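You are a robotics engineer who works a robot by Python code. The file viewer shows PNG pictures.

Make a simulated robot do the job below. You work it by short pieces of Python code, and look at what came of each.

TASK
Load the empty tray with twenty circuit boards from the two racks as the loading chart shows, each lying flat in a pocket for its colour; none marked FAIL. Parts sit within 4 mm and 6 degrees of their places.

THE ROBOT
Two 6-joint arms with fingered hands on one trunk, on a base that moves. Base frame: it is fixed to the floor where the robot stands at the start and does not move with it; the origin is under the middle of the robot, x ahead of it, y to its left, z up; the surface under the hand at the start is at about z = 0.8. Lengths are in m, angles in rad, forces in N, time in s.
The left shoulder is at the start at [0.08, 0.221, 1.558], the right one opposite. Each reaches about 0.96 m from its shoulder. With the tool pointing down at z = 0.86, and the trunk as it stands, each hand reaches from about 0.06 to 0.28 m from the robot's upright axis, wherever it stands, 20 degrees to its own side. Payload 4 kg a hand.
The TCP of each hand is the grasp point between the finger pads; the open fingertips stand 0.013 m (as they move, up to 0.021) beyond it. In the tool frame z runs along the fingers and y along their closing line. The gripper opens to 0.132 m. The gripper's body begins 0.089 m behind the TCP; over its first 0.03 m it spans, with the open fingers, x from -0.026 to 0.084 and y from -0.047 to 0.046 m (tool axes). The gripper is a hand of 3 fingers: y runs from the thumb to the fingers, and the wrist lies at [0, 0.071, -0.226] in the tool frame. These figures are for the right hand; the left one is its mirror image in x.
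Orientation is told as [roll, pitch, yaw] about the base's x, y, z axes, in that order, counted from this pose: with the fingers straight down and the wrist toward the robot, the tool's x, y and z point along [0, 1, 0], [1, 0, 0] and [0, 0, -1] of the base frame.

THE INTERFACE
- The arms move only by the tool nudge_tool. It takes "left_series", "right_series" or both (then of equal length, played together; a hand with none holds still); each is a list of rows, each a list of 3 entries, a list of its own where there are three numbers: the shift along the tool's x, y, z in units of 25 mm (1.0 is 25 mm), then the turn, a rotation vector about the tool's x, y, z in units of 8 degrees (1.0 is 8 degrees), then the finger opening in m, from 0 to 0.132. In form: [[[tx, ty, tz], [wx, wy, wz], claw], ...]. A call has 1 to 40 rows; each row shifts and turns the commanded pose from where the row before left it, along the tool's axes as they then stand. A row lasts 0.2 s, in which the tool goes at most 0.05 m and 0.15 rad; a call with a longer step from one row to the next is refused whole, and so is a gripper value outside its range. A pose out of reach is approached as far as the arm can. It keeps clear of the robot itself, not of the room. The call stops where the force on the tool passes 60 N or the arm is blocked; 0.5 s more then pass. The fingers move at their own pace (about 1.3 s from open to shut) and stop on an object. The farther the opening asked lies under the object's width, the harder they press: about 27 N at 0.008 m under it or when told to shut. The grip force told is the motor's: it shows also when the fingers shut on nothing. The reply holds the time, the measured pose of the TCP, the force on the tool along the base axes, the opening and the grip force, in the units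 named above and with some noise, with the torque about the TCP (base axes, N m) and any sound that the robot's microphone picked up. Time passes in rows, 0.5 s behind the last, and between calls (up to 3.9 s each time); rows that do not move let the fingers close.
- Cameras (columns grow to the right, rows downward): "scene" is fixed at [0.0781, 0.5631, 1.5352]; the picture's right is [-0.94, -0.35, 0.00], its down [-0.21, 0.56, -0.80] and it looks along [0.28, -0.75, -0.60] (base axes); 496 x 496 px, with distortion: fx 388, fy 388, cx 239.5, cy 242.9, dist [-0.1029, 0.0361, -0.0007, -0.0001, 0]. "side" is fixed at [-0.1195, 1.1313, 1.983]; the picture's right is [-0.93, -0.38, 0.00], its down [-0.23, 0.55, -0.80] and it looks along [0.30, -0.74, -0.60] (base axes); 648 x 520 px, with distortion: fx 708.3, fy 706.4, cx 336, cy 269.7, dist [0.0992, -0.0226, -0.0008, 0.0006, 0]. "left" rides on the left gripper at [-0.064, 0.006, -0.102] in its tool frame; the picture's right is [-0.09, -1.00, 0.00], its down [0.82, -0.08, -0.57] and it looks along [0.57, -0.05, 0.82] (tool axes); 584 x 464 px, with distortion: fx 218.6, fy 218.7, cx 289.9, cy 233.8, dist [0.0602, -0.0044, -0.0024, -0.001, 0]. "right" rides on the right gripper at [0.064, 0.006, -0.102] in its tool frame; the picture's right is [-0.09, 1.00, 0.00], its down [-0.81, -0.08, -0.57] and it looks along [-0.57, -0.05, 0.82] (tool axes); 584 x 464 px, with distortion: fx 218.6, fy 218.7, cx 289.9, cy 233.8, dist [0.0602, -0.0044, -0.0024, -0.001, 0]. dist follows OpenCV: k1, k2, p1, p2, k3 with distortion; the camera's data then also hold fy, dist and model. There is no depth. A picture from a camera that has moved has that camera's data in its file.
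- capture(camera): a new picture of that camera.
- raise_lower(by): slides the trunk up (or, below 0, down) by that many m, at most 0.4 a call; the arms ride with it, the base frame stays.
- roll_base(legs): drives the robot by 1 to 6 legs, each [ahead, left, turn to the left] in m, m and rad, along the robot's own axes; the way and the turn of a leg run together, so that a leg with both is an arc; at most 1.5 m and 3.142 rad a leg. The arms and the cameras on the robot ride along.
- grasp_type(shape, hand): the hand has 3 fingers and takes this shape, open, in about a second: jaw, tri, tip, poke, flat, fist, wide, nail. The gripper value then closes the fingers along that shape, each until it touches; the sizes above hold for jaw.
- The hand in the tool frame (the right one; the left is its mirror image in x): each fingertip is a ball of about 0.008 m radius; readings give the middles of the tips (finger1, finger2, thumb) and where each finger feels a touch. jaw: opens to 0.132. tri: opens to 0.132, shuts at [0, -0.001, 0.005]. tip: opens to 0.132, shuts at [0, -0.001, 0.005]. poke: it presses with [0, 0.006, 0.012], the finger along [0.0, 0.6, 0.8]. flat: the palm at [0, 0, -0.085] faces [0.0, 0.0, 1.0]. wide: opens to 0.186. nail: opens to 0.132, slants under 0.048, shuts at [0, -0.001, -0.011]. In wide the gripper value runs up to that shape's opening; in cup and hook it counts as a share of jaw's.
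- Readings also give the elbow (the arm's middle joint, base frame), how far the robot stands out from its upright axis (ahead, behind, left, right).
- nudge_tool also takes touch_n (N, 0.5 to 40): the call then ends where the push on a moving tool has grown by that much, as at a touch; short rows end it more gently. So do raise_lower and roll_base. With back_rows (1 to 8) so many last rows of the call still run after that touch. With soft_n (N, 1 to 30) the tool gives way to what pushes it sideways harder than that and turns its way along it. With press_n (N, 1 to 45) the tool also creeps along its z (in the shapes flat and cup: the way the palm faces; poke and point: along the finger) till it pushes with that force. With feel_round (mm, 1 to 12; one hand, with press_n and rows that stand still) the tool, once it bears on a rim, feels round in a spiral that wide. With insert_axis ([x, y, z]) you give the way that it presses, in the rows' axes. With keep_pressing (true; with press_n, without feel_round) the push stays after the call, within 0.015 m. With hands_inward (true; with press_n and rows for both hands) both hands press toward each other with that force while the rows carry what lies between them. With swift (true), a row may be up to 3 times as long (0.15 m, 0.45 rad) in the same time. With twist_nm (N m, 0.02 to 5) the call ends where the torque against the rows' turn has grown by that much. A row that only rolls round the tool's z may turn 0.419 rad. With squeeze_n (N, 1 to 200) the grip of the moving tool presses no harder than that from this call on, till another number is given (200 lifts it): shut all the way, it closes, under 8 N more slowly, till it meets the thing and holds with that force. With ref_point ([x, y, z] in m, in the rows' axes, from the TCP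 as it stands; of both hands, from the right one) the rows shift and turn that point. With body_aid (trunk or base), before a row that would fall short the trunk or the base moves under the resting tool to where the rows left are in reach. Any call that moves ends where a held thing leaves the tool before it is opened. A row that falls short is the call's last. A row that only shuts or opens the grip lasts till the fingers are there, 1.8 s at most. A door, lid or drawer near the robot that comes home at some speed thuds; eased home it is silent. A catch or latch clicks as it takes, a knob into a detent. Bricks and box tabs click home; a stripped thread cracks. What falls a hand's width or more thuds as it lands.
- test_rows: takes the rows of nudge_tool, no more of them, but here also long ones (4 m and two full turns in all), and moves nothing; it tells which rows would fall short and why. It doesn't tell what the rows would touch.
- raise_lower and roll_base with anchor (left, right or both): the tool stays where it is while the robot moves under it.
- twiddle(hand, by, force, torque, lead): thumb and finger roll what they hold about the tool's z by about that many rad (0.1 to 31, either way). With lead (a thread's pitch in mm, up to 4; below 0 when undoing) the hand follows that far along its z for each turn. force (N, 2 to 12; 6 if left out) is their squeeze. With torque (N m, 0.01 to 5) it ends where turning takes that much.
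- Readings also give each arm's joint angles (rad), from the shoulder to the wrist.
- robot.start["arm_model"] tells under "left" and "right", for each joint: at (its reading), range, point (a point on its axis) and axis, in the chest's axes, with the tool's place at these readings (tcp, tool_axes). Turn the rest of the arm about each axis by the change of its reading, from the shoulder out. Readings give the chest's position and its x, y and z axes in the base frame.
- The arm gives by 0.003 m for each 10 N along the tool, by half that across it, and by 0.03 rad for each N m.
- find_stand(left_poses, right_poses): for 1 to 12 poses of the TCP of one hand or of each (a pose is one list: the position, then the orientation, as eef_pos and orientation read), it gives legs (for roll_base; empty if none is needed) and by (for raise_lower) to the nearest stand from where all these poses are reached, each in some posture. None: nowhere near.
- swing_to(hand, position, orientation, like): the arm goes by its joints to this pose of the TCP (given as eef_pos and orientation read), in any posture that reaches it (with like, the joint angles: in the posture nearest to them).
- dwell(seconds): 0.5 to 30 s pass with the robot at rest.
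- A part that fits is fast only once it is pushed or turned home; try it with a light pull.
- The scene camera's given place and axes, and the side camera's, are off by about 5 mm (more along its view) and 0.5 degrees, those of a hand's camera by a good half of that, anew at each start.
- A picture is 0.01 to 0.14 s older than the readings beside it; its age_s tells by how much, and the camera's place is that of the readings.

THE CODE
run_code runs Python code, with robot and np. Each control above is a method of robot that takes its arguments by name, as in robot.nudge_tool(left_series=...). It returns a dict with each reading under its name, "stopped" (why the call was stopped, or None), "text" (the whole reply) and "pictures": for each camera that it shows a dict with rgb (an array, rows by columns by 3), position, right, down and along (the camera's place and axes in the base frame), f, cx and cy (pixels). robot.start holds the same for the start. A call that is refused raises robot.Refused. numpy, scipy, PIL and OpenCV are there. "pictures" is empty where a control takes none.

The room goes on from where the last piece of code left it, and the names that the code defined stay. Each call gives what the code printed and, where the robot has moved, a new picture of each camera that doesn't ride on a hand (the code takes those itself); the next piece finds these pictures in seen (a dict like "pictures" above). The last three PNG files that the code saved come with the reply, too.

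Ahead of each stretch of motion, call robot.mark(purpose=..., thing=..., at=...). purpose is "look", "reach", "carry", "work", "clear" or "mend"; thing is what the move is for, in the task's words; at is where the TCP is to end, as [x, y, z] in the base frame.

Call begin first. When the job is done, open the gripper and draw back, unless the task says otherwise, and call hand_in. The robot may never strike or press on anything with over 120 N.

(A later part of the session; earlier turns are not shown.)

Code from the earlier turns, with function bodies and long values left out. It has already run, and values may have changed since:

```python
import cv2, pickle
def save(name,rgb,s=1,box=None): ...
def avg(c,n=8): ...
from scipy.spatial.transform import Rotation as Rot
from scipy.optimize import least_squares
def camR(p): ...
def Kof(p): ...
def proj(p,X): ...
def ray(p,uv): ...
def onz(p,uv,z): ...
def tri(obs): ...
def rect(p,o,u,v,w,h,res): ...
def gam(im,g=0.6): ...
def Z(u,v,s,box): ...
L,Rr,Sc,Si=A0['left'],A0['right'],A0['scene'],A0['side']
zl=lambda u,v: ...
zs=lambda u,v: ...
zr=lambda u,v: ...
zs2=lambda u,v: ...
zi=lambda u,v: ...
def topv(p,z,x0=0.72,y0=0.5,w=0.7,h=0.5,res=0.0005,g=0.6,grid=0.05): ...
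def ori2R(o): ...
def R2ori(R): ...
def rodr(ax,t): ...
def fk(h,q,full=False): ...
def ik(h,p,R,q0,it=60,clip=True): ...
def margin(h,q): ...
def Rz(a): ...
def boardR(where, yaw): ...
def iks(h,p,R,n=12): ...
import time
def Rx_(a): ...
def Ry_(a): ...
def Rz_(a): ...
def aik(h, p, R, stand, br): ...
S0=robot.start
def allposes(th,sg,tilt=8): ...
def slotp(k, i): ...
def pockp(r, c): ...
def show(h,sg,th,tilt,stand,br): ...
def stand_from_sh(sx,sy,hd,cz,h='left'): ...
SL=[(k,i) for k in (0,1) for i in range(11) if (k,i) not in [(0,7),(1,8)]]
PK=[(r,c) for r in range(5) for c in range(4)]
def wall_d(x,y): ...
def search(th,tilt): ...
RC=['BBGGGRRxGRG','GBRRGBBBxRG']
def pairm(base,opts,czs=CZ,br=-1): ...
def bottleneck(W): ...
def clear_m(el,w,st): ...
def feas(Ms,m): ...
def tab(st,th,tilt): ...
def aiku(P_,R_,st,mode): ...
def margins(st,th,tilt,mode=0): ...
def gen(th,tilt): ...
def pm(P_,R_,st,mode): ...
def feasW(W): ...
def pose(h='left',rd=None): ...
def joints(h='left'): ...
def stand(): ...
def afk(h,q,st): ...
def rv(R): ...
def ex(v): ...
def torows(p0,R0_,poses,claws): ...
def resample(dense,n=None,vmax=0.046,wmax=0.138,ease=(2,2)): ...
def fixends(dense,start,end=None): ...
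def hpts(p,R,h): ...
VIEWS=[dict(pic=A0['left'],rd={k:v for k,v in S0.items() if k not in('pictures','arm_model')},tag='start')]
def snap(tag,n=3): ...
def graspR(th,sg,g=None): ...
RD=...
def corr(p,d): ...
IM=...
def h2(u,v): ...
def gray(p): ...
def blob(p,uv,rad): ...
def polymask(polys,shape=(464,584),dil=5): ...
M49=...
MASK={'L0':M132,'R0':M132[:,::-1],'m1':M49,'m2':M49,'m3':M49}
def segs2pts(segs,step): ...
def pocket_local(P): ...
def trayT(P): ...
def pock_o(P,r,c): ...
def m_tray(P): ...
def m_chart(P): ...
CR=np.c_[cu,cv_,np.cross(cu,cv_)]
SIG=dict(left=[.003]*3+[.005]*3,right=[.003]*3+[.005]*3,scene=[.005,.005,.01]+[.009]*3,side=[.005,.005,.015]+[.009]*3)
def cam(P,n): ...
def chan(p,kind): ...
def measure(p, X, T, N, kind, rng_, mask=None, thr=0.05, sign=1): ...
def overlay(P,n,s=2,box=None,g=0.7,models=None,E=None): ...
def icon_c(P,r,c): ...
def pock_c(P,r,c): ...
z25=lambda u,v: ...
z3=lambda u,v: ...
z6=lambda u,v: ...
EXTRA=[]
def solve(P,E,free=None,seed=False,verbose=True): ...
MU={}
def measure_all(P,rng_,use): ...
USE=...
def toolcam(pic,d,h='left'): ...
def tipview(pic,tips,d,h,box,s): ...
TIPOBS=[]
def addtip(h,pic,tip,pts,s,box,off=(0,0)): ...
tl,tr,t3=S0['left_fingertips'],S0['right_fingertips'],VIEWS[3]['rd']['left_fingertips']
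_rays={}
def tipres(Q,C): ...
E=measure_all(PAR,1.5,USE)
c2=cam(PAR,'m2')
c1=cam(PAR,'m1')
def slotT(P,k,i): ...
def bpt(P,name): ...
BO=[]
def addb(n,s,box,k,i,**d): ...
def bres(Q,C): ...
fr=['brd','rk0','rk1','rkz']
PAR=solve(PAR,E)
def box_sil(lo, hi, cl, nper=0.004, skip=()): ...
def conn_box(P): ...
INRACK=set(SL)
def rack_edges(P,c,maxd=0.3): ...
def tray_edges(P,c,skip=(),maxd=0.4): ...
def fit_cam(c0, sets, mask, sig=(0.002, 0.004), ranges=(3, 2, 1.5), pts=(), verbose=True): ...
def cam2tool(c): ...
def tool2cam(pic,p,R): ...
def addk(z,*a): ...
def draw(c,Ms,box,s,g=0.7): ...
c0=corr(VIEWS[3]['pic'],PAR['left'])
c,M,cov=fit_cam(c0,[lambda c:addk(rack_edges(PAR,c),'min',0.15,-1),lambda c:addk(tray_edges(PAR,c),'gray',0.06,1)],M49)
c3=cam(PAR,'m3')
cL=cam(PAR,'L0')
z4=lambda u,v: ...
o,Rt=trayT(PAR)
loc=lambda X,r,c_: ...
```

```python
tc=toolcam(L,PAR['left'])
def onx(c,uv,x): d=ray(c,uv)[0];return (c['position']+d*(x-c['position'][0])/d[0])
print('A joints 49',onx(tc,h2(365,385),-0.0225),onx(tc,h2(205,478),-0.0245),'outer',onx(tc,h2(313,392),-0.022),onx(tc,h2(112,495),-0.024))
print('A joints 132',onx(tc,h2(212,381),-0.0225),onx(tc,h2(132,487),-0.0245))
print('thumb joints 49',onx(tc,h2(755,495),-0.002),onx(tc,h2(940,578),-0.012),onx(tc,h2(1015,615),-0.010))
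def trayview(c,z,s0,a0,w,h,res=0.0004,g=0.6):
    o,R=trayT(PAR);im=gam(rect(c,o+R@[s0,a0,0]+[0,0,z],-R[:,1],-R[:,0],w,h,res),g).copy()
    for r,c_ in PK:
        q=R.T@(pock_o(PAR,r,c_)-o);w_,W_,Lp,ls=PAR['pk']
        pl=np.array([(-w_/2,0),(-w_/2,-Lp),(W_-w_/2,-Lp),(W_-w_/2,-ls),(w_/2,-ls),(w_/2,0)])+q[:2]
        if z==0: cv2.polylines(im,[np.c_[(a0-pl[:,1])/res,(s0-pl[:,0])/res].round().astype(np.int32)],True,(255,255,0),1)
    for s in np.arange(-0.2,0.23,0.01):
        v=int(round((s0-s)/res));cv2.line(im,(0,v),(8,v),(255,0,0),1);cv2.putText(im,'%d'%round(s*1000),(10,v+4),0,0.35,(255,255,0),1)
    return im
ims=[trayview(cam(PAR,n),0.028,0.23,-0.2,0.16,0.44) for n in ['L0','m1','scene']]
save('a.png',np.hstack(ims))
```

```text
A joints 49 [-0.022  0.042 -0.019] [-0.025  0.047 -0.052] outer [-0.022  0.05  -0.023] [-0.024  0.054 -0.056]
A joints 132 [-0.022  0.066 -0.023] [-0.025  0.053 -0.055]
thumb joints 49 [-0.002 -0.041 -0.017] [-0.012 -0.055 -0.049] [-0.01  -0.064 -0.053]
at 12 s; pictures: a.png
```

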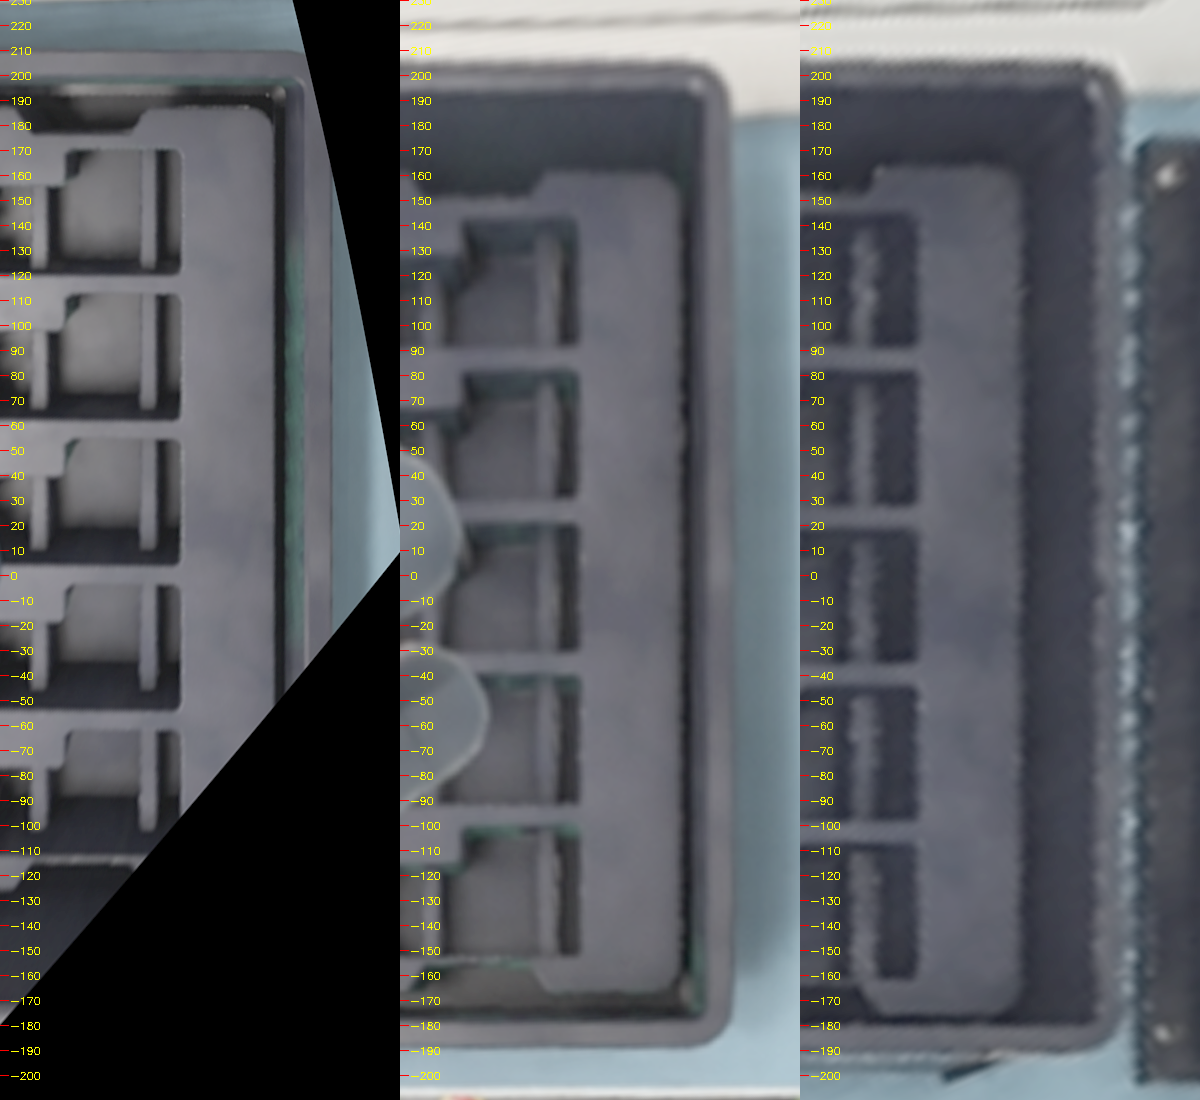

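```python
TH=np.radians(62);GAM=np.radians(-14.5)
PB=np.array([0,-0.009,0.006]);PTL=np.array([0.0063,-0.0004,0.0045])
def grasp_pose(k,i):
    o,R=slotT({kk:v for kk,v in PAR.items() if not(kk[0]=='b' and kk[1].isdigit())},k,i);Rt=R@graspR(TH,-1);return o+R@PB-Rt@PTL,Rt
def sstep(t,a=0,b=1): x=np.clip((t-a)/(b-a),0,1);return x*x*(3-2*x)
def bez(C,t):
    C=np.array(C,float);from scipy.special import comb;n=len(C)-1
    return sum(comb(n,k)*(t**k*(1-t)**(n-k))[:,None]*C[k] for k in range(n+1))
def slerp(Ra,Rb,f): return Ra@ex(f*rv(Ra.T@Rb))
LOG=[]
def go(poses,claws,start,**kw):
    global RD
    rows=torows(*start,poses,claws);RD=robot.nudge_tool(left_series=rows,**kw)
    LOG.append((poses[-1],{k:v for k,v in RD.items() if k!='pictures'}))
    print('   t',RD['time'],'stop',RD['stopped'],'rows',len(rows),'err',((pose()[0]-poses[-1][0])*1000).round(1),(rv(pose()[1]@poses[-1][1].T)*1000).round(0),'F',RD['left_contact_force'],'gap',RD['left_finger_gap'],RD['left_gripper_force'],'cz',RD['chest position'][2])
    for l in RD['text'].split('\n'):
        if any(w in l for w in('touch','sound','short','heard','left the','slip')): print('   >',l)
    return RD
CUR=cam2tool(c)
g=grasp_pose(0,10);print(g[0],R2ori(g[1]),aiku(*g,stand(),0)[0])
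ts=np.linspace(0,1,100);Pp=bez([CUR[0],g[0]+[-0.005,0,0.04],g[0]],ts)
path=resample([(p,slerp(CUR[1],g[1],sstep(t,0,0.75))) for p,t in zip(Pp,ts)],vmax=0.02,wmax=0.1,ease=(1,2))
print(np.array([p for p,_ in path]))
print(robot.test_rows(left_series=torows(*CUR,path,0.046))['text'].split('\n')[0])
robot.mark(purpose='reach',thing='green circuit board in the near rack',at=g[0].round(4).tolist())
go(path,0.046,CUR)
pic=snap('g0');c0=corr(pic,PAR['left'])
c,M,cov=fit_cam(c0,[lambda c:addk(rack_edges(PAR,c),'min',0.15,-1),lambda c:addk(tray_edges(PAR,c),'gray',0.06,1)],M49)
CUR=cam2tool(c);print('visual err',((CUR[0]-g[0])*1000).round(1),(rv(CUR[1]@g[1].T)*1000).round(0))
save('a.png',draw(c,[(c,M)],(0,0,584,464),2));save('b.png',draw(c,[(c,M)],(190,130,400,290),6))
```

```text
[ 0.214 -0.204  0.891] [-1.069 -0.223  1.315] [-1.366 -0.488  2.1   -0.59  -0.698  2.422]
[[ 0.195 -0.204  0.945]
 [ 0.201 -0.204  0.936]
 [ 0.206 -0.204  0.926]
 [ 0.211 -0.204  0.909]
 [ 0.213 -0.204  0.897]
 [ 0.214 -0.204  0.891]]
every row is in reach
   t 13.7 stop None rows 6 err [ 0.9  2.3 -1.7] [-0.  2. -3.] F [-0.7, 0.3, 0.1] gap 0.0477 0.1 cz 1.3915
   fit [(107, 0.52), (85, 0.38)] d [ 1.2 -1.2  0.4 -1.2 -2.4 -0.8] sd [0.2 0.1 0.2 0.8 0.5 0.4]
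visual err [ 0.5  1.  -1.4] [ 2.  2. -1.]
at 14 s; pictures: scene, side, a.png, b.png
```

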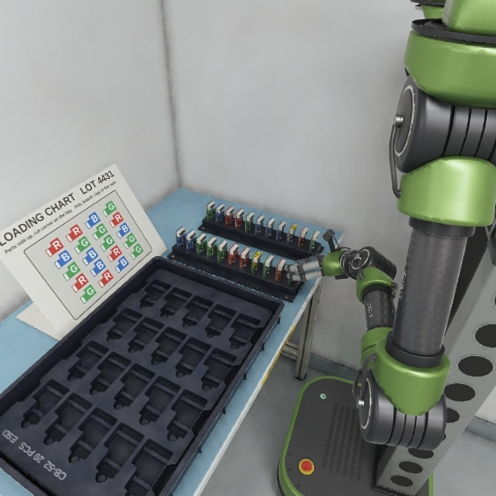

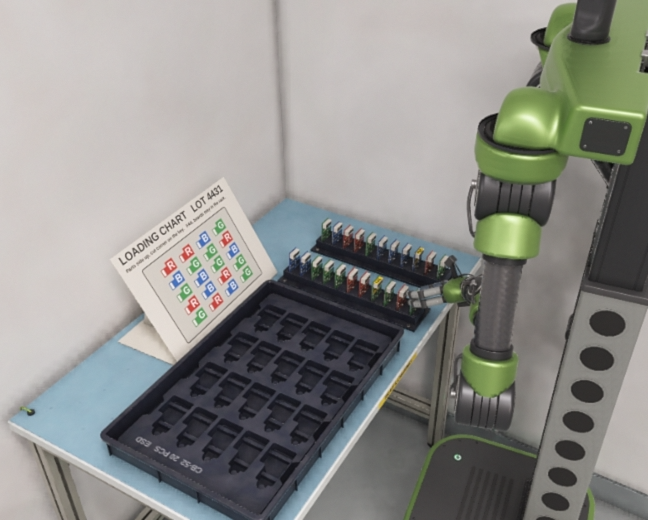

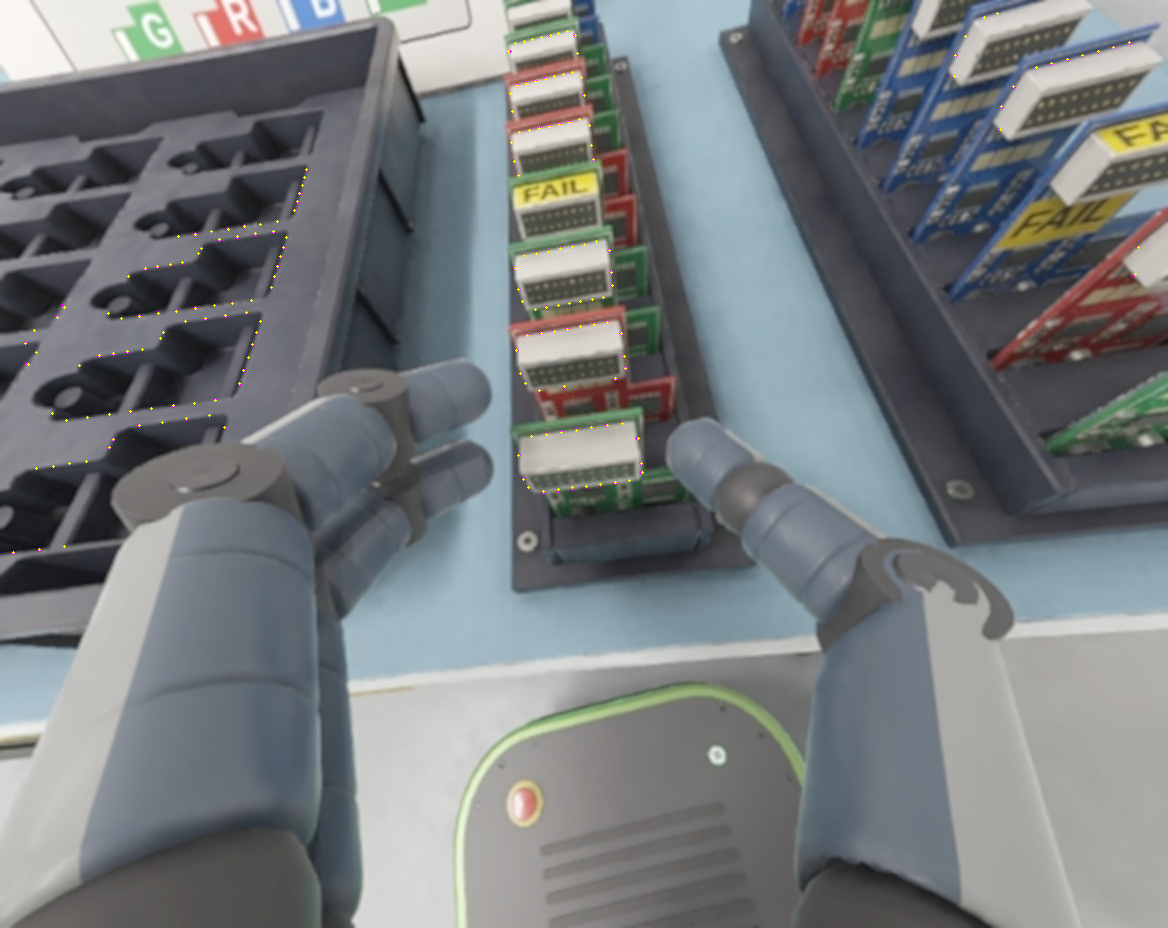

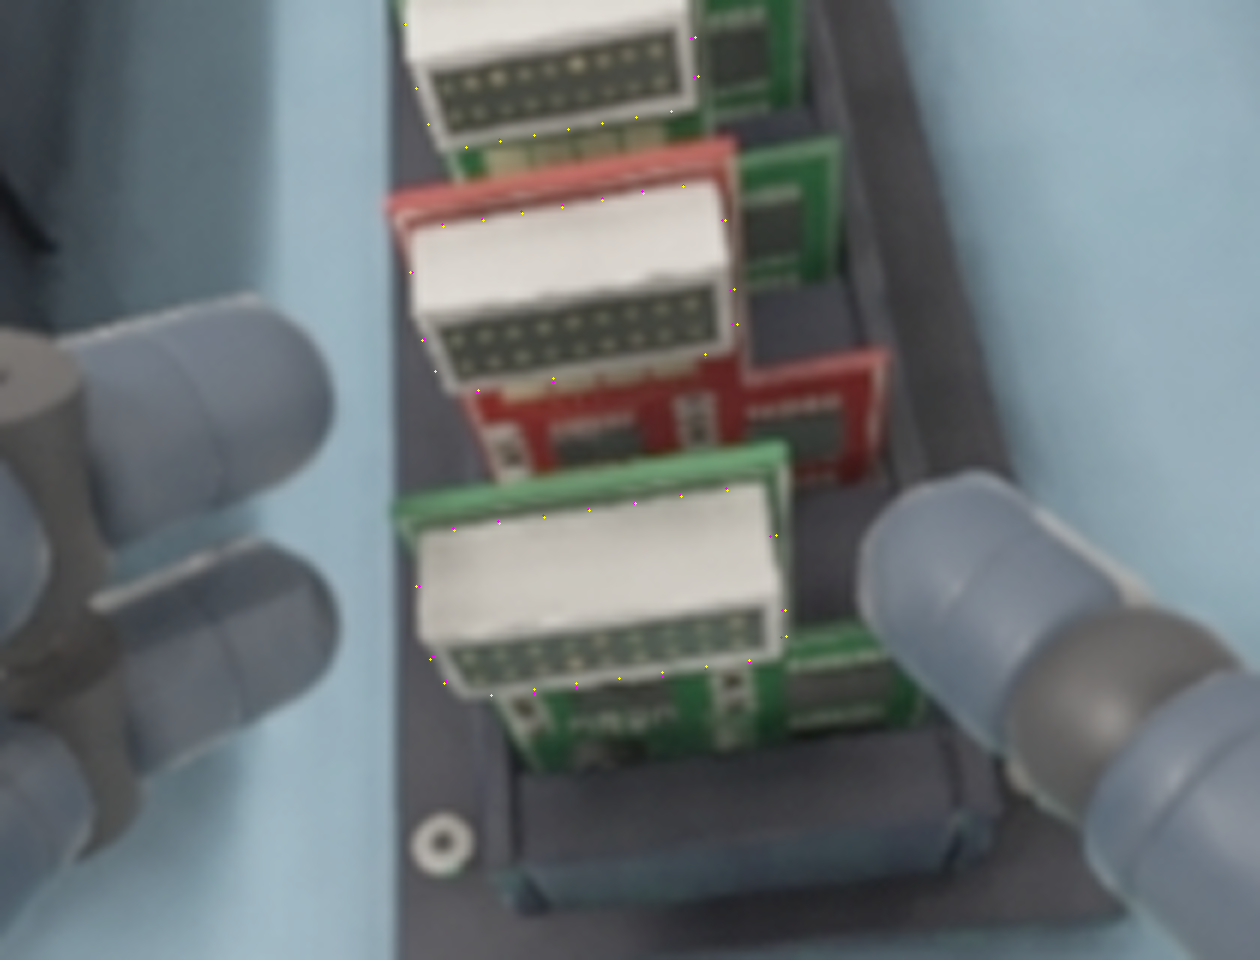

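```python
CE={}
def conn_measure(P,n,boards,mask,maxd=0.3):
    c=cam(P,n);lo,hi=map(np.array,conn_box(P));out=[]
    for k,i in boards:
        o,R=slotT(P,k,i);cl=R.T@(c['position']-o)
        if np.linalg.norm(cl)>maxd: continue
        x,t,m=box_sil(lo,hi,cl,skip=[(0,0,1),(0,0,0)] if np.linalg.norm(cl)>0.17 else ())
        idx,uv,nn=measure(c,o+x@R.T,t@R.T,np.cross(m,t)@R.T,'min',1.5,mask,0.15,-1)
        if len(idx): out.append((k,i,(x[idx]-lo)/(hi-lo),uv,nn))
    CE[n]=out
def cres(Q,C):
    lo,hi=map(np.array,conn_box(Q));e=[]
    for n,out in CE.items():
        X=[]
        for k,i,f,uv,nn in out: o,R=slotT(Q,k,i);X.append(o+(lo+f*(hi-lo))@R.T)
        e.append(((proj(C[n],np.concatenate(X))-np.concatenate([z[3] for z in out]))*np.concatenate([z[4] for z in out])).sum(1))
    return np.concatenate(e),1/0.4
def addview(n,pic,mask):
    IM[n]=('left',pic);PAR['v_'+n]=np.zeros(6);SIG['v_'+n]=[.0012]*3+[.002]*3;MASK[n]=mask
def setview(n,c):  # initialise the per-view correction from a fitted camera
    p=IM[n][1];M0=camR(p);PAR['v_'+n]=np.r_[M0@(c['position']-p['position']),rv(M0@camR(c).T)]-PAR['left']
for k in list(PAR):
    if k[0]=='b' and k[1].isdigit(): del PAR[k]
addview('g0',pic,M49);setview('g0',c);print(cam(PAR,'g0')['position']-c['position'],np.abs(camR(cam(PAR,'g0'))-camR(c)).max())
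USE+=[('g0','tray'),('g0','chart')]
EXTRA[:]=[tipres,bres,cres]
for it in range(2):
    for n in ['m3','g0']: conn_measure(PAR,n,SL,M49)
    E=measure_all(PAR,1.5,USE);PAR=solve(PAR,E,verbose=it==1)
CUR=cam2tool(cam(PAR,'g0'));g=grasp_pose(0,10);print('visual err',((CUR[0]-g[0])*1000).round(1),(rv(CUR[1]@g[1].T)*1000).round(0),RD['left_fingertips'])
```

```text
[0. 0. 0.] 4.440892098500626e-16
L0/tray:393,0.20 m1/tray:310,0.18 m2/tray:294,0.19 m3/tray:171,0.20 scene/tray:514,0.19 side/tray:506,0.18 L0/chart:89,0.18 R0/chart:32,0.16 m1/chart:195,0.19 m2/chart:138,0.18 scene/chart:240,0.01 side/chart:240,0.18 g0/tray:178,0.34 g0/chart:6,0.19 pt/s0:12,0.29 pt/s1:4,0.01 pt/s2:10,0.23 pt/s3:4,0.01 pt/s4:12,0.08 pt/s6:6,0.17 x/0:30,0.48 x/1:180,0.49 x/2:193,0.17
left [ 0.6 -0.5  6.5  5.9 -0.5  3.4] +- [0.3 0.5 1.  1.  1.1 1.6]
right [ 0.4 -2.5  2.8 -3.7 -3.6  0.7] +- [0.6 0.6 0.9 2.1 2.8 2.4]
scene [-5.5 -1.6 -9.7 -1.7  2.4  4.3] +- [1.8 1.8 2.6 1.5 1.7 1.5]
side [-0.5  1.7 -8.1 -3.7 -3.3  0.3] +- [2.7 2.4 4.3 1.3 1.6 1.4]
tray [ 441.5  206.6  837.4 -135.7] +- [0.8 1.1 1.  1.5]
pitch [ 65.7 120.1] +- [0.2 0.3]
pk [40.1 56.7 90.5 38. ] +- [0.2 0.2 0.3 0.2]
chart [ 659.8 -171.3  847.2    5.2    3.1    3. ] +- [0.9 0.7 1.  1.1 2.3 1.9]
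icon [66.  36.  25.3 28.6 21. ] +- [0.2 0.1 0.1 0.1 1. ]
v_L0 [-0.3  0.9 -0.2 -0.   0.6 -0.2] +- [0.8 0.7 0.7 1.1 1.5 1. ]
v_m1 [ 0.5 -0.4 -0.9  0.1 -0.8 -0.5] +- [0.6 0.6 0.6 1.1 1.1 0.9]
v_m2 [ 0.3 -0.8  0.4  0.8  1.   1.1] +- [0.7 0.7 0.7 1.1 1.1 1. ]
v_m3 [-0.7  1.2  0.3  0.  -0.1  0.5] +- [0.6 0.6 0.5 1.1 1.  1. ]
v_R0 [-1.3 -0.5  0.9 -0.5 -1.2  0.1] +- [0.8 0.8 0.8 1.8 1.9 1.8]
p_s0 [ 591.2 -219.   810.7] +- [0.9 0.7 1.1]
p_s1 [ 582.  -303.2  809.7] +- [2.8 1.1 2. ]
p_s2 [ 223.7 -168.5  807.9] +- [0.8 0.6 1.3]
p_s3 [ 212.7 -254.   807.4] +- [1.5 1.3 5.3]
p_s4 [ 567.8 -386.8  810.4] +- [1.  1.  1.1]
p_s6 [ 200.3 -338.1  810.3] +- [1.  1.3 1.9]
tip [ 7.9 -0.2] +- [0.3 0.6]
brd [36.   2.3 31.4  2.8 13.8 10.7 36.7 52.8] +- [0.3 0.2 0.1 0.2 0.1 0.1 0.6 0.4]
rk0 [ 578.8 -251.6 -135.1] +- [0.8 0.7 1.6]
rk1 [ 555.6 -420.8 -137.1] +- [0.9 1.  2.1]
rkz [892.6  36.1] +- [1.  0.1]
v_g0 [ 0.6 -0.9  0.4  0.1 -0.7 -1.2] +- [0.6 0.6 0.5 1.1 1.  0.9]
visual err [ 1.1  1.  -1.8] [-0.  1. -2.] [[-0.0127, 0.0313, 0.0057], [0.0124, 0.0314, 0.005], [-0.0001, -0.0312, 0.0035]]
at 14 s; pictures: none, as the robot has not moved
```

```python
robot.mark(purpose='reach',thing='green circuit board in the near rack',at=g[0].round(4).tolist())
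go([g,g],[0.021,0.021],CUR,squeeze_n=14);print(RD['text'])
M30=polymask([[(0,928),(0,830),(110,490),(245,435),(335,375),(500,355),(528,390),(522,480),(370,620),(360,928)],[(795,928),(800,615),(636,460),(665,412),(900,535),(1015,610),(1080,928)]],dil=3)
pic=snap('g1');c0=corr(pic,PAR['left']);INRACK.discard((0,10))
c,M,cov=fit_cam(c0,[lambda c:addk(rack_edges(PAR,c),'min',0.15,-1),lambda c:addk(tray_edges(PAR,c),'gray',0.06,1)],M30)
CUR=cam2tool(c);print('visual err',((CUR[0]-g[0])*1000).round(1),(rv(CUR[1]@g[1].T)*1000).round(0))
save('a.png',draw(c,[(c,M)],(0,0,584,464),2));save('b.png',draw(c,[(c,M)],(190,130,400,290),6))
```

```text
t 14.6 stop None rows 2 err [0.6 1.3 0.1] [-0.  2. -3.] F [-0.1, 0.0, 1.0] gap 0.0281 14.4 cz 1.3915
   > left_touch: [-, [0.0096, 0.0171, 0.0051], [0.002, -0.0126, 0.0029]]
time: 14.6
left_eef_pos: [0.2143, -0.2019, 0.8913]
left_orientation: [-1.067, -0.222, 1.312]
left_contact_force: [-0.1, 0.0, 1.0]
left_ft_torque: [0.04, -0.02, 0.0]
left_finger_gap: 0.0281
left_gripper_force: 14.4
left_shape: tip
left_fingertips: [[-0.0122, 0.018, 0.004], [0.0118, 0.0215, 0.0055], [-0.0003, -0.0204, 0.0028]]
left_touch: [-, [0.0096, 0.0171, 0.0051], [0.002, -0.0126, 0.0029]]
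left_joint angles: [-1.396, -0.494, 0.0, 2.087, -0.634, -0.698, 2.48]
left_elbow: [-0.0265, 0.2271, 1.0433]
right_eef_pos: [-0.2149, -0.3543, 0.5441]
right_orientation: [-0.002, -0.124, 0.002]
right_contact_force: [1.1, 0.2, 0.7]
right_ft_torque: [-0.03, -0.02, 0.0]
right_finger_gap: 0.0292
right_gripper_force: 0.0
right_shape: jaw
right_fingertips: [[0.0114, 0.0227, 0.0052], [-0.0121, 0.0235, 0.0054], [-0.0001, -0.0247, 0.0033]]
right_joint angles: [0.003, -0.836, 0.0, 1.18, -0.003, -0.918, -0.002]
right_elbow: [-0.2544, -0.353, 1.1134]
left joints allow a turn about the tool's z of: [1.92, -0.175]
trunk travel left (down, up): [-0.643, 0.197]
robot x, y, heading: [-0.0807, -0.1342, -0.002]
stands out: [0.319, 0.29, 0.431, 0.293]
chest position: [-0.0808, -0.1337, 1.3915]
chest axes: [[1.0, -0.0002, 0.0005], [0.0002, 1.0, 0.0], [-0.0005, 0.0, 1.0]]
   fit [(88, 0.15), (85, 0.2)] d [ 1.4 -0.5  0.5  0.7 -0.3 -0.7] sd [0.2 0.1 0.1 0.6 0.5 0.4]
visual err [-0.4  0.5  0.2] [-0.  2. -2.]
at 15 s; pictures: scene, side, a.png, b.png
```

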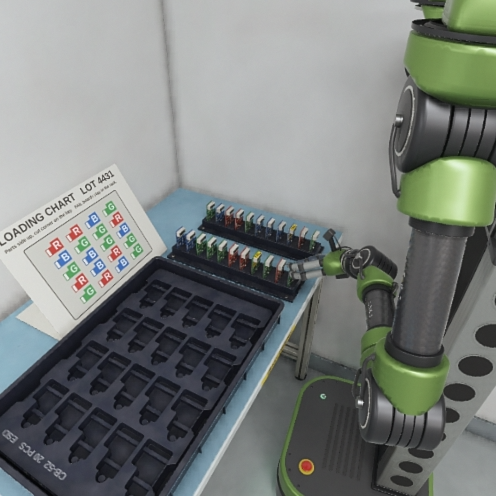

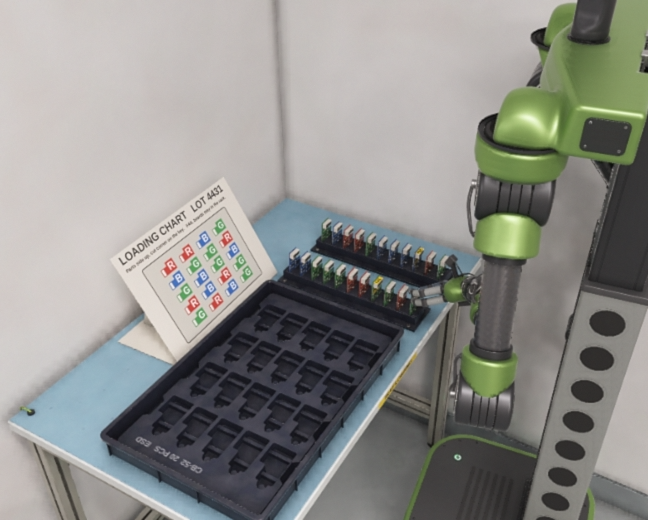

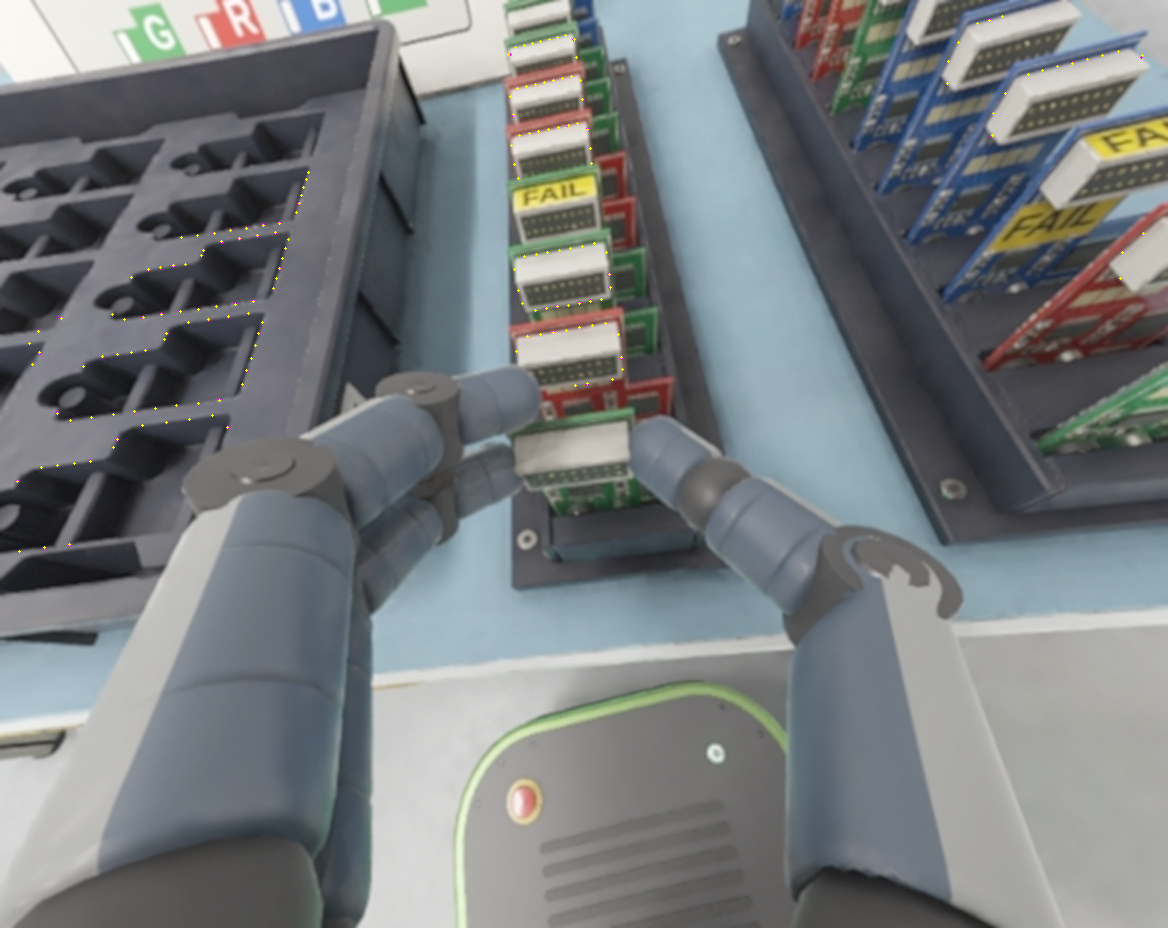

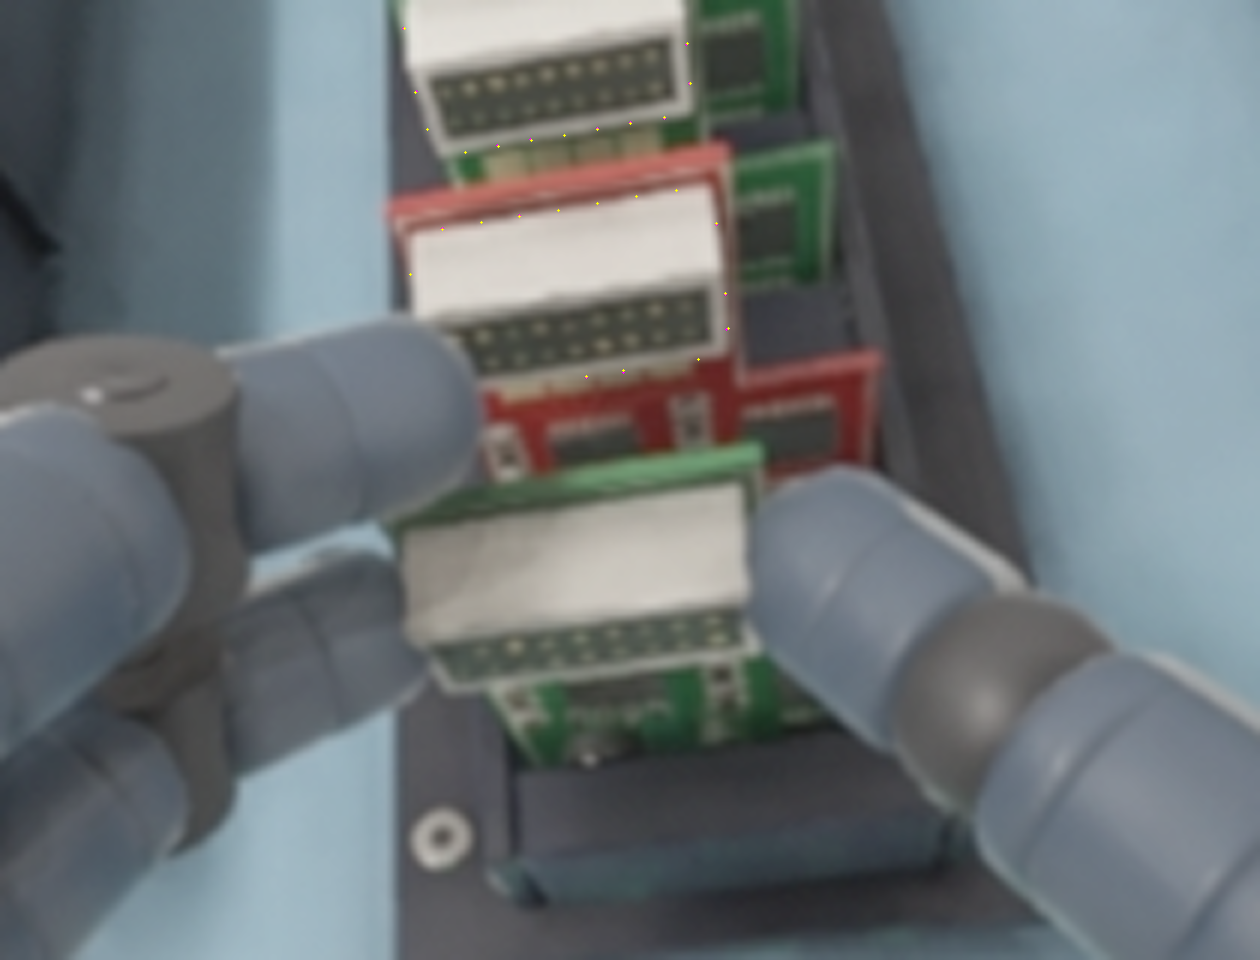

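```python
def chan(p,kind):
    f=p['rgb'].astype(float)
    if kind=='gray': return np.log(f.mean(2)+8)
    if kind=='min': return f.min(2)/100
    return f[...,'RGB'.index(kind)]/100
ZP=-0.0044;PIV=np.array([0,-0.0753,-0.0041])
def seat(r,c): Rt=trayT(PAR)[1];return pock_o(PAR,r,c)+Rt@[0.0002,-0.0022,ZP],Rt
def tilted(r,c,tau,rho=0):
    o,R=seat(r,c);R2=R@Rx_(tau)@Ry_(rho);pv=PIV+[(0.032 if rho>0 else 0),0,0]
    o2=o+R@pv-R2@pv
    if rho: o2=o2+R[:,0]*(R[:,0]@((o+R@[0.008,-0.06,0])-(o2+R2@[0.008,-0.06,0])))
    return o2,R2
def nominal_hold(): Rg=graspR(TH,-1);return PTL-Rg.T@PB,Rg.T      # board origin and axes in the tool frame
def tool_for(b,hold): R=b[1]@hold[1].T;return b[0]-R@hold[0],R
BPTS=np.array([(s,a,n) for s,a in [(-.018,0),(.018,0),(-.018,-.086),(.034,-.086),(.034,-.038),(-.018,-.043),(.008,-.086)] for n in(-.004,.003)])
HS=[((0,-0.032,0.004),0.009),((0.012,0.032,0.004),0.009),((-0.012,0.032,0.004),0.009),((0,-0.041,-0.018),0.01),((0.012,0.042,-0.019),0.01),((-0.012,0.042,-0.019),0.01),((0,-0.053,-0.05),0.012),((0.012,0.046,-0.052),0.012),((-0.012,0.046,-0.052),0.012),((0,0.018,-0.113),0.029),((0,-0.018,-0.113),0.029),((-0.066,0.006,-0.107),0.022),((0,0.03,-0.17),0.045),((0,0.071,-0.226),0.06)]
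HC=np.array([h[0] for h in HS]);HR=np.array([h[1] for h in HS])
def obstacles(skip=None):
    B=[];Rt=trayT(PAR)[1];o=trayT(PAR)[0]
    B.append((o,Rt,np.array([-.19,-.335,-.04]),np.array([.21,.28,0.008]),'trayface'))
    for lo,hi in [([-.19,-.335,-.04],[-.178,.28,.027]),([.198,-.335,-.04],[.21,.28,.027]),([-.19,-.335,-.04],[.21,-.315,.027]),([-.19,.255,-.04],[.21,.28,.027])]: B.append((o,Rt,np.array(lo),np.array(hi),'rim'))
    for k in(0,1):
        o,R=slotT(PAR,k,0);B.append((o,R,np.array([-.04,-.09,-.03]),np.array([.056,-.055,.39]),'rack'))
        for i in range(11):
            if ((k,i) in INRACK or RC[k][i]=='x') and (k,i)!=skip:
                o,R=slotT(PAR,k,i);B.append((o,R,np.array([-.018,-.04,-.005]),np.array([.018,0,.011]),'b%d_%d'%(k,i)));B.append((o,R,np.array([-.018,-.086,-.005]),np.array([.034,-.038,.006]),'b%d_%d'%(k,i)))
    B.append((PAR['chart'][:3],ex(PAR['chart'][3:])@CR,np.array([-.33,-.06,-.2]),np.array([.07,.3,0]),'chart'))
    return B
def clearance(poses,hold=None,skip=None):
    B=obstacles(skip);out=[]
    for p,R in poses:
        X=p+HC@R.T;rad=HR
        if hold is not None: X=np.r_[X,p+(hold[0]+BPTS@hold[1].T)@R.T];rad=np.r_[HR,np.zeros(len(BPTS))]
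        best=(9,'',0)
        for o,Rb,lo,hi,nm in B:
            l=(X-o)@Rb;d=np.linalg.norm(np.maximum(np.maximum(lo-l,l-hi),0),axis=1)-rad;j=d.argmin()
            if d[j]<best[0]: best=(d[j],nm,j)
        out.append(best)
    return out
def carry_path(g0,end,n=300,top=0.105):
    p0,Ra=g0;p1,Rb=end;up=np.array([0,0,1.]);a=p0+0.036*up
    ts=np.linspace(0,1,n);D=np.linalg.norm((p1-p0)[:2]);hz=p0[2]+top
    C=[a,np.r_[p0[:2],hz+0.02],np.r_[p0[:2]*0.75+p1[:2]*0.25,hz+0.025],np.r_[p1[:2],max(p1[2]+0.07,hz-0.03)],p1]
    Pp=bez(C,ts);dense=[(p0+(a-p0)*f,Ra) for f in np.linspace(0,1,20)[:-1]]
    return dense+[(p,slerp(Ra,Rb,np.clip((t-0.14)/0.8,0,1)*0.6+0.4*sstep(t,0.14,0.94))) for p,t in zip(Pp,ts)]
def check(path,hold=None,skip=None):
    q,mg,el=aiku(np.array([p for p,_ in path]),np.array([R for _,R in path]),stand(),0);cl=clearance(path,hold,skip)
    for (p,_),qq,m,c_ in zip(path,q,mg,cl): print(p,qq.round(2),'%.2f'%m.min(),'%.0f'%(c_[0]*1000),c_[1:])
PTL=np.array([0.0060,0.0015,0.0042])
HOLD=nominal_hold();TAU=np.radians(12.5)
e=tool_for(tilted(2,0,TAU),HOLD);end=(e[0]+[0,0,0.09],e[1])
path=resample(carry_path(CUR,end),ease=(4,2));check(path,HOLD)
print(robot.test_rows(left_series=torows(*CUR,path,0.021))['text'].split('\n')[0])
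```

```text
[ 0.213 -0.203  0.9  ] [-1.37 -0.49  2.13 -0.57 -0.72  2.4 ] 0.43 0 ('rack', np.int64(18))
[ 0.213 -0.203  0.919] [-1.37 -0.49  2.19 -0.54 -0.76  2.36] 0.38 0 ('rack', np.int64(18))
[ 0.215 -0.2    0.945] [-1.36 -0.5   2.27 -0.5  -0.83  2.3 ] 0.30 21 ('b0_9', np.int64(26))
[ 0.223 -0.18   0.971] [-1.29 -0.54  2.37 -0.41 -0.86  2.2 ] 0.20 15 ('b0_9', np.int64(20))
[ 0.235 -0.153  0.986] [-1.17 -0.57  2.45 -0.3  -0.88  2.2 ] 0.11 15 ('b0_9', np.int64(20))
[ 0.249 -0.122  0.995] [-1.01 -0.6   2.52 -0.15 -0.89  2.15] 0.05 33 ('b0_9', np.int64(20))
[ 0.264 -0.089  1.   ] [-0.8  -0.61  2.57  0.05 -0.93  2.04] -0.01 50 ('rim', np.int64(18))
[ 0.279 -0.053  1.004] [-0.54 -0.6   2.61  0.28 -1.01  1.92] -0.04 61 ('rim', np.int64(26))
[ 0.296 -0.016  1.007] [-0.27 -0.55  2.62  0.47 -1.16  1.84] -0.06 72 ('rim', np.int64(19))
[0.313 0.023 1.008] [-0.03 -0.47  2.61  0.62 -1.33  1.84] -0.04 80 ('rim', np.int64(19))
[0.33  0.064 1.008] [ 0.16 -0.35  2.56  0.71 -1.49  1.89] 0.01 87 ('trayface', np.int64(18))
[0.349 0.105 1.007] [ 0.31 -0.23  2.48  0.78 -1.61  1.97] 0.08 91 ('trayface', np.int64(18))
[0.367 0.146 1.005] [ 0.42 -0.1   2.39  0.82 -1.69  2.06] 0.18 94 ('trayface', np.int64(18))
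[0.385 0.188 1.002] [ 0.51  0.02  2.26  0.85 -1.75  2.13] 0.26 97 ('trayface', np.int64(18))
[0.403 0.229 0.998] [ 0.58  0.13  2.12  0.86 -1.78  2.2 ] 0.23 99 ('trayface', np.int64(18))
[0.421 0.27  0.992] [ 0.63  0.24  1.96  0.85 -1.78  2.25] 0.22 99 ('trayface', np.int64(18))
[0.439 0.311 0.984] [ 0.67  0.36  1.77  0.84 -1.77  2.3 ] 0.23 98 ('trayface', np.int64(18))
[0.456 0.349 0.972] [ 0.71  0.47  1.56  0.81 -1.74  2.33] 0.27 93 ('trayface', np.int64(18))
[0.465 0.37  0.959] [ 0.72  0.53  1.42  0.79 -1.7   2.33] 0.30 84 ('trayface', np.int64(18))
[0.468 0.376 0.946] [ 0.73  0.54  1.36  0.79 -1.68  2.3 ] 0.33 71 ('trayface', np.int64(18))
left hand would fall short: row 8, 9, 10, 11, 12, 13, 14, 15, 16, 17, 18 (row 8: joint 3 at its end (1 is at the shoulder); short by 0.038 m and 0.122 rad; another posture of the arm reaches the last pose; with body_aid the robot looks for a place from which the rows are in reach)
at 15 s; pictures: scene, side
```

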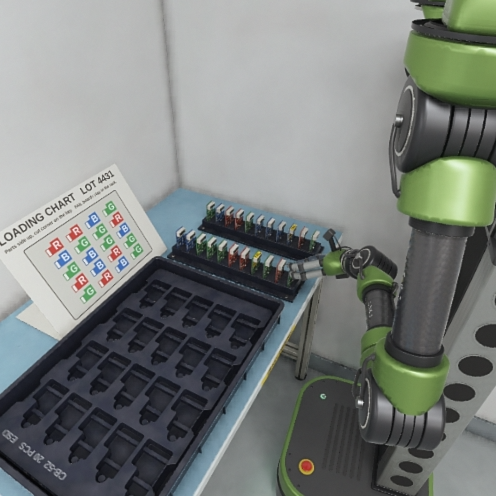

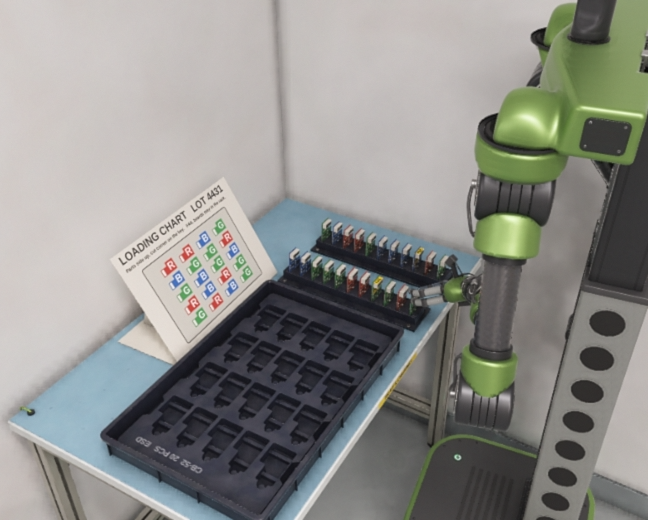

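```python
def clear_vec(Pp,RR,hold,B):
    loc_=HC if hold is None else np.r_[HC,hold[0]+BPTS@hold[1].T];rad=HR if hold is None else np.r_[HR,np.zeros(len(BPTS))]
    X=Pp[:,None]+np.einsum('nij,kj->nki',RR,loc_);O,RB,LO,HI=B
    l=np.einsum('nkbi,bij->nkbj',X[:,:,None]-O,RB);q=np.maximum(LO-l,l-HI)
    d=np.linalg.norm(np.maximum(q,0),axis=-1)+np.minimum(q.max(-1),0)
    return d.min(-1)-rad
def packB(skip=None): B=obstacles(skip);return [np.array([b[j] for b in B]) for j in range(4)]
def plan(a,b,d0,d1,hold=None,want=0.022,mj=0.16,n=160):
    (p0,Ra),(p1,Rb)=a,b;B=packB();st=stand();w_=rv(Ra.T@Rb);up=np.array([0,0,1.])
    def curve(x,ts):
        Pp=bez([p0,p0+abs(x[0])*d0,x[2:5],x[5:8],p1+abs(x[1])*d1,p1],ts);f=bez([[0],[0],[x[8]*10],[x[9]*10],[1],[1]],ts)
        return Pp,Ra@Rot.from_rotvec(f*w_).as_matrix()@Rot.from_rotvec((16*ts**2*(1-ts)**2)[:,None]*x[10:13]*5).as_matrix()
    ts=np.linspace(0,1,41)
    x0=np.r_[0.06,0.05,p0*.75+p1*.25+0.08*up,p0*.25+p1*.75+0.06*up,0.03,0.07,0,0,0]
    Pp,RR=curve(x0,ts);cl=clear_vec(Pp[[0,-1]],RR[[0,-1]],hold,B);m0=pm(Pp[[0,-1]],RR[[0,-1]],st,0)
    def res(x):
        Pp,RR=curve(x,ts);d=clear_vec(Pp,RR,hold,B);m=pm(Pp,RR,st,0)
        s0=np.linalg.norm(Pp-p0,axis=1)[:,None];s1=np.linalg.norm(Pp-p1,axis=1)[:,None]
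        need=np.minimum(want,np.minimum(cl[0]+0.25*s0,cl[1]+0.35*s1))
        needm=np.minimum(mj,np.minimum(m0[0]-0.02+0.5*s0[:,0],m0[1]-0.02+0.5*s1[:,0]))
        dp=np.diff(Pp,axis=0);dr=Rot.from_matrix(np.swapaxes(RR[:-1],1,2)@RR[1:]).as_rotvec()*0.3
        return np.r_[dp.ravel()*10,dr.ravel()*10,np.diff(dp,axis=0).ravel()*25,np.maximum(need-d,0).ravel()*100,np.maximum(needm-m,0)*8,x[10:13]*3,np.maximum(0.035-np.abs(x[:2]),0)*50]
    s=least_squares(res,x0,x_scale=0.01,max_nfev=60,ftol=1e-4);Pp,RR=curve(s.x,np.linspace(0,1,n))
    return list(zip(Pp,RR))
UP=np.array([0,0,1.])
def line(a,b,n=15): return [(a[0]+(b[0]-a[0])*f,slerp(a[1],b[1],f)) for f in np.linspace(0,1,n)]
def carry_path(g0,end,hold):
    a=(g0[0]+0.036*UP,g0[1]);return line(g0,a)[:-1]+plan(a,end,UP,UP,hold)
t0=time.time();end=(e[0]+[0,0,0.085],e[1])
path=resample(carry_path(CUR,end,HOLD),ease=(4,2));check(path,HOLD);print(time.time()-t0)
def test(start,path,claw): return robot.test_rows(left_series=torows(*start,path,claw))['text'].split('\n')[0]
print(test(CUR,path,0.021))
```

```text
[ 0.213 -0.203  0.9  ] [-1.37 -0.49  2.13 -0.57 -0.72  2.4 ] 0.43 0 ('rack', np.int64(18))
[ 0.213 -0.203  0.918] [-1.37 -0.49  2.18 -0.54 -0.76  2.36] 0.38 0 ('rack', np.int64(18))
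[ 0.215 -0.2    0.934] [-1.34 -0.49  2.25 -0.47 -0.81  2.32] 0.32 12 ('rack', np.int64(18))
[ 0.218 -0.194  0.936] [-1.28 -0.5   2.29 -0.35 -0.83  2.3 ] 0.28 13 ('rack', np.int64(18))
[ 0.223 -0.185  0.937] [-1.17 -0.5   2.33 -0.18 -0.84  2.25] 0.23 13 ('rack', np.int64(18))
[ 0.229 -0.174  0.938] [-1.04 -0.51  2.37  0.02 -0.86  2.17] 0.20 15 ('rack', np.int64(18))
[ 0.236 -0.161  0.938] [-0.89 -0.52  2.4   0.24 -0.89  2.08] 0.17 18 ('rack', np.int64(18))
[ 0.245 -0.145  0.94 ] [-0.7  -0.52  2.42  0.47 -0.96  1.97] 0.15 24 ('b0_9', np.int64(22))
[ 0.256 -0.124  0.942] [-0.49 -0.51  2.42  0.69 -1.08  1.88] 0.15 23 ('b0_9', np.int64(20))
[ 0.27  -0.097  0.946] [-0.25 -0.48  2.4   0.88 -1.24  1.83] 0.16 25 ('rim', np.int64(18))
[ 0.288 -0.061  0.951] [-0.01 -0.41  2.37  1.04 -1.42  1.83] 0.20 26 ('rim', np.int64(18))
[ 0.308 -0.022  0.958] [ 0.17 -0.33  2.32  1.14 -1.56  1.87] 0.25 45 ('rim', np.int64(18))
[0.326 0.018 0.963] [ 0.31 -0.25  2.27  1.2  -1.65  1.93] 0.30 63 ('rim', np.int64(18))
[0.344 0.058 0.968] [ 0.42 -0.16  2.21  1.23 -1.71  1.98] 0.29 76 ('trayface', np.int64(18))
[0.362 0.099 0.972] [ 0.5  -0.08  2.14  1.23 -1.75  2.03] 0.26 82 ('trayface', np.int64(18))
[0.379 0.139 0.975] [ 0.57  0.01  2.07  1.22 -1.77  2.08] 0.23 87 ('trayface', np.int64(18))
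[0.395 0.18  0.976] [ 0.62  0.09  2.    1.18 -1.78  2.13] 0.23 90 ('trayface', np.int64(18))
[0.412 0.222 0.975] [ 0.66  0.17  1.91  1.13 -1.78  2.17] 0.23 91 ('trayface', np.int64(18))
[0.427 0.263 0.973] [ 0.69  0.26  1.8   1.06 -1.77  2.21] 0.24 91 ('trayface', np.int64(18))
[0.443 0.304 0.967] [ 0.71  0.35  1.68  0.97 -1.75  2.24] 0.26 88 ('trayface', np.int64(18))
[0.457 0.343 0.959] [ 0.72  0.45  1.53  0.88 -1.72  2.28] 0.29 82 ('trayface', np.int64(18))
[0.465 0.367 0.95 ] [ 0.73  0.51  1.42  0.82 -1.69  2.29] 0.32 75 ('trayface', np.int64(18))
[0.468 0.376 0.941] [ 0.73  0.53  1.36  0.79 -1.67  2.29] 0.34 66 ('trayface', np.int64(18))
4.946972131729126
every row is in reach
at 15 s; pictures: scene, side
```

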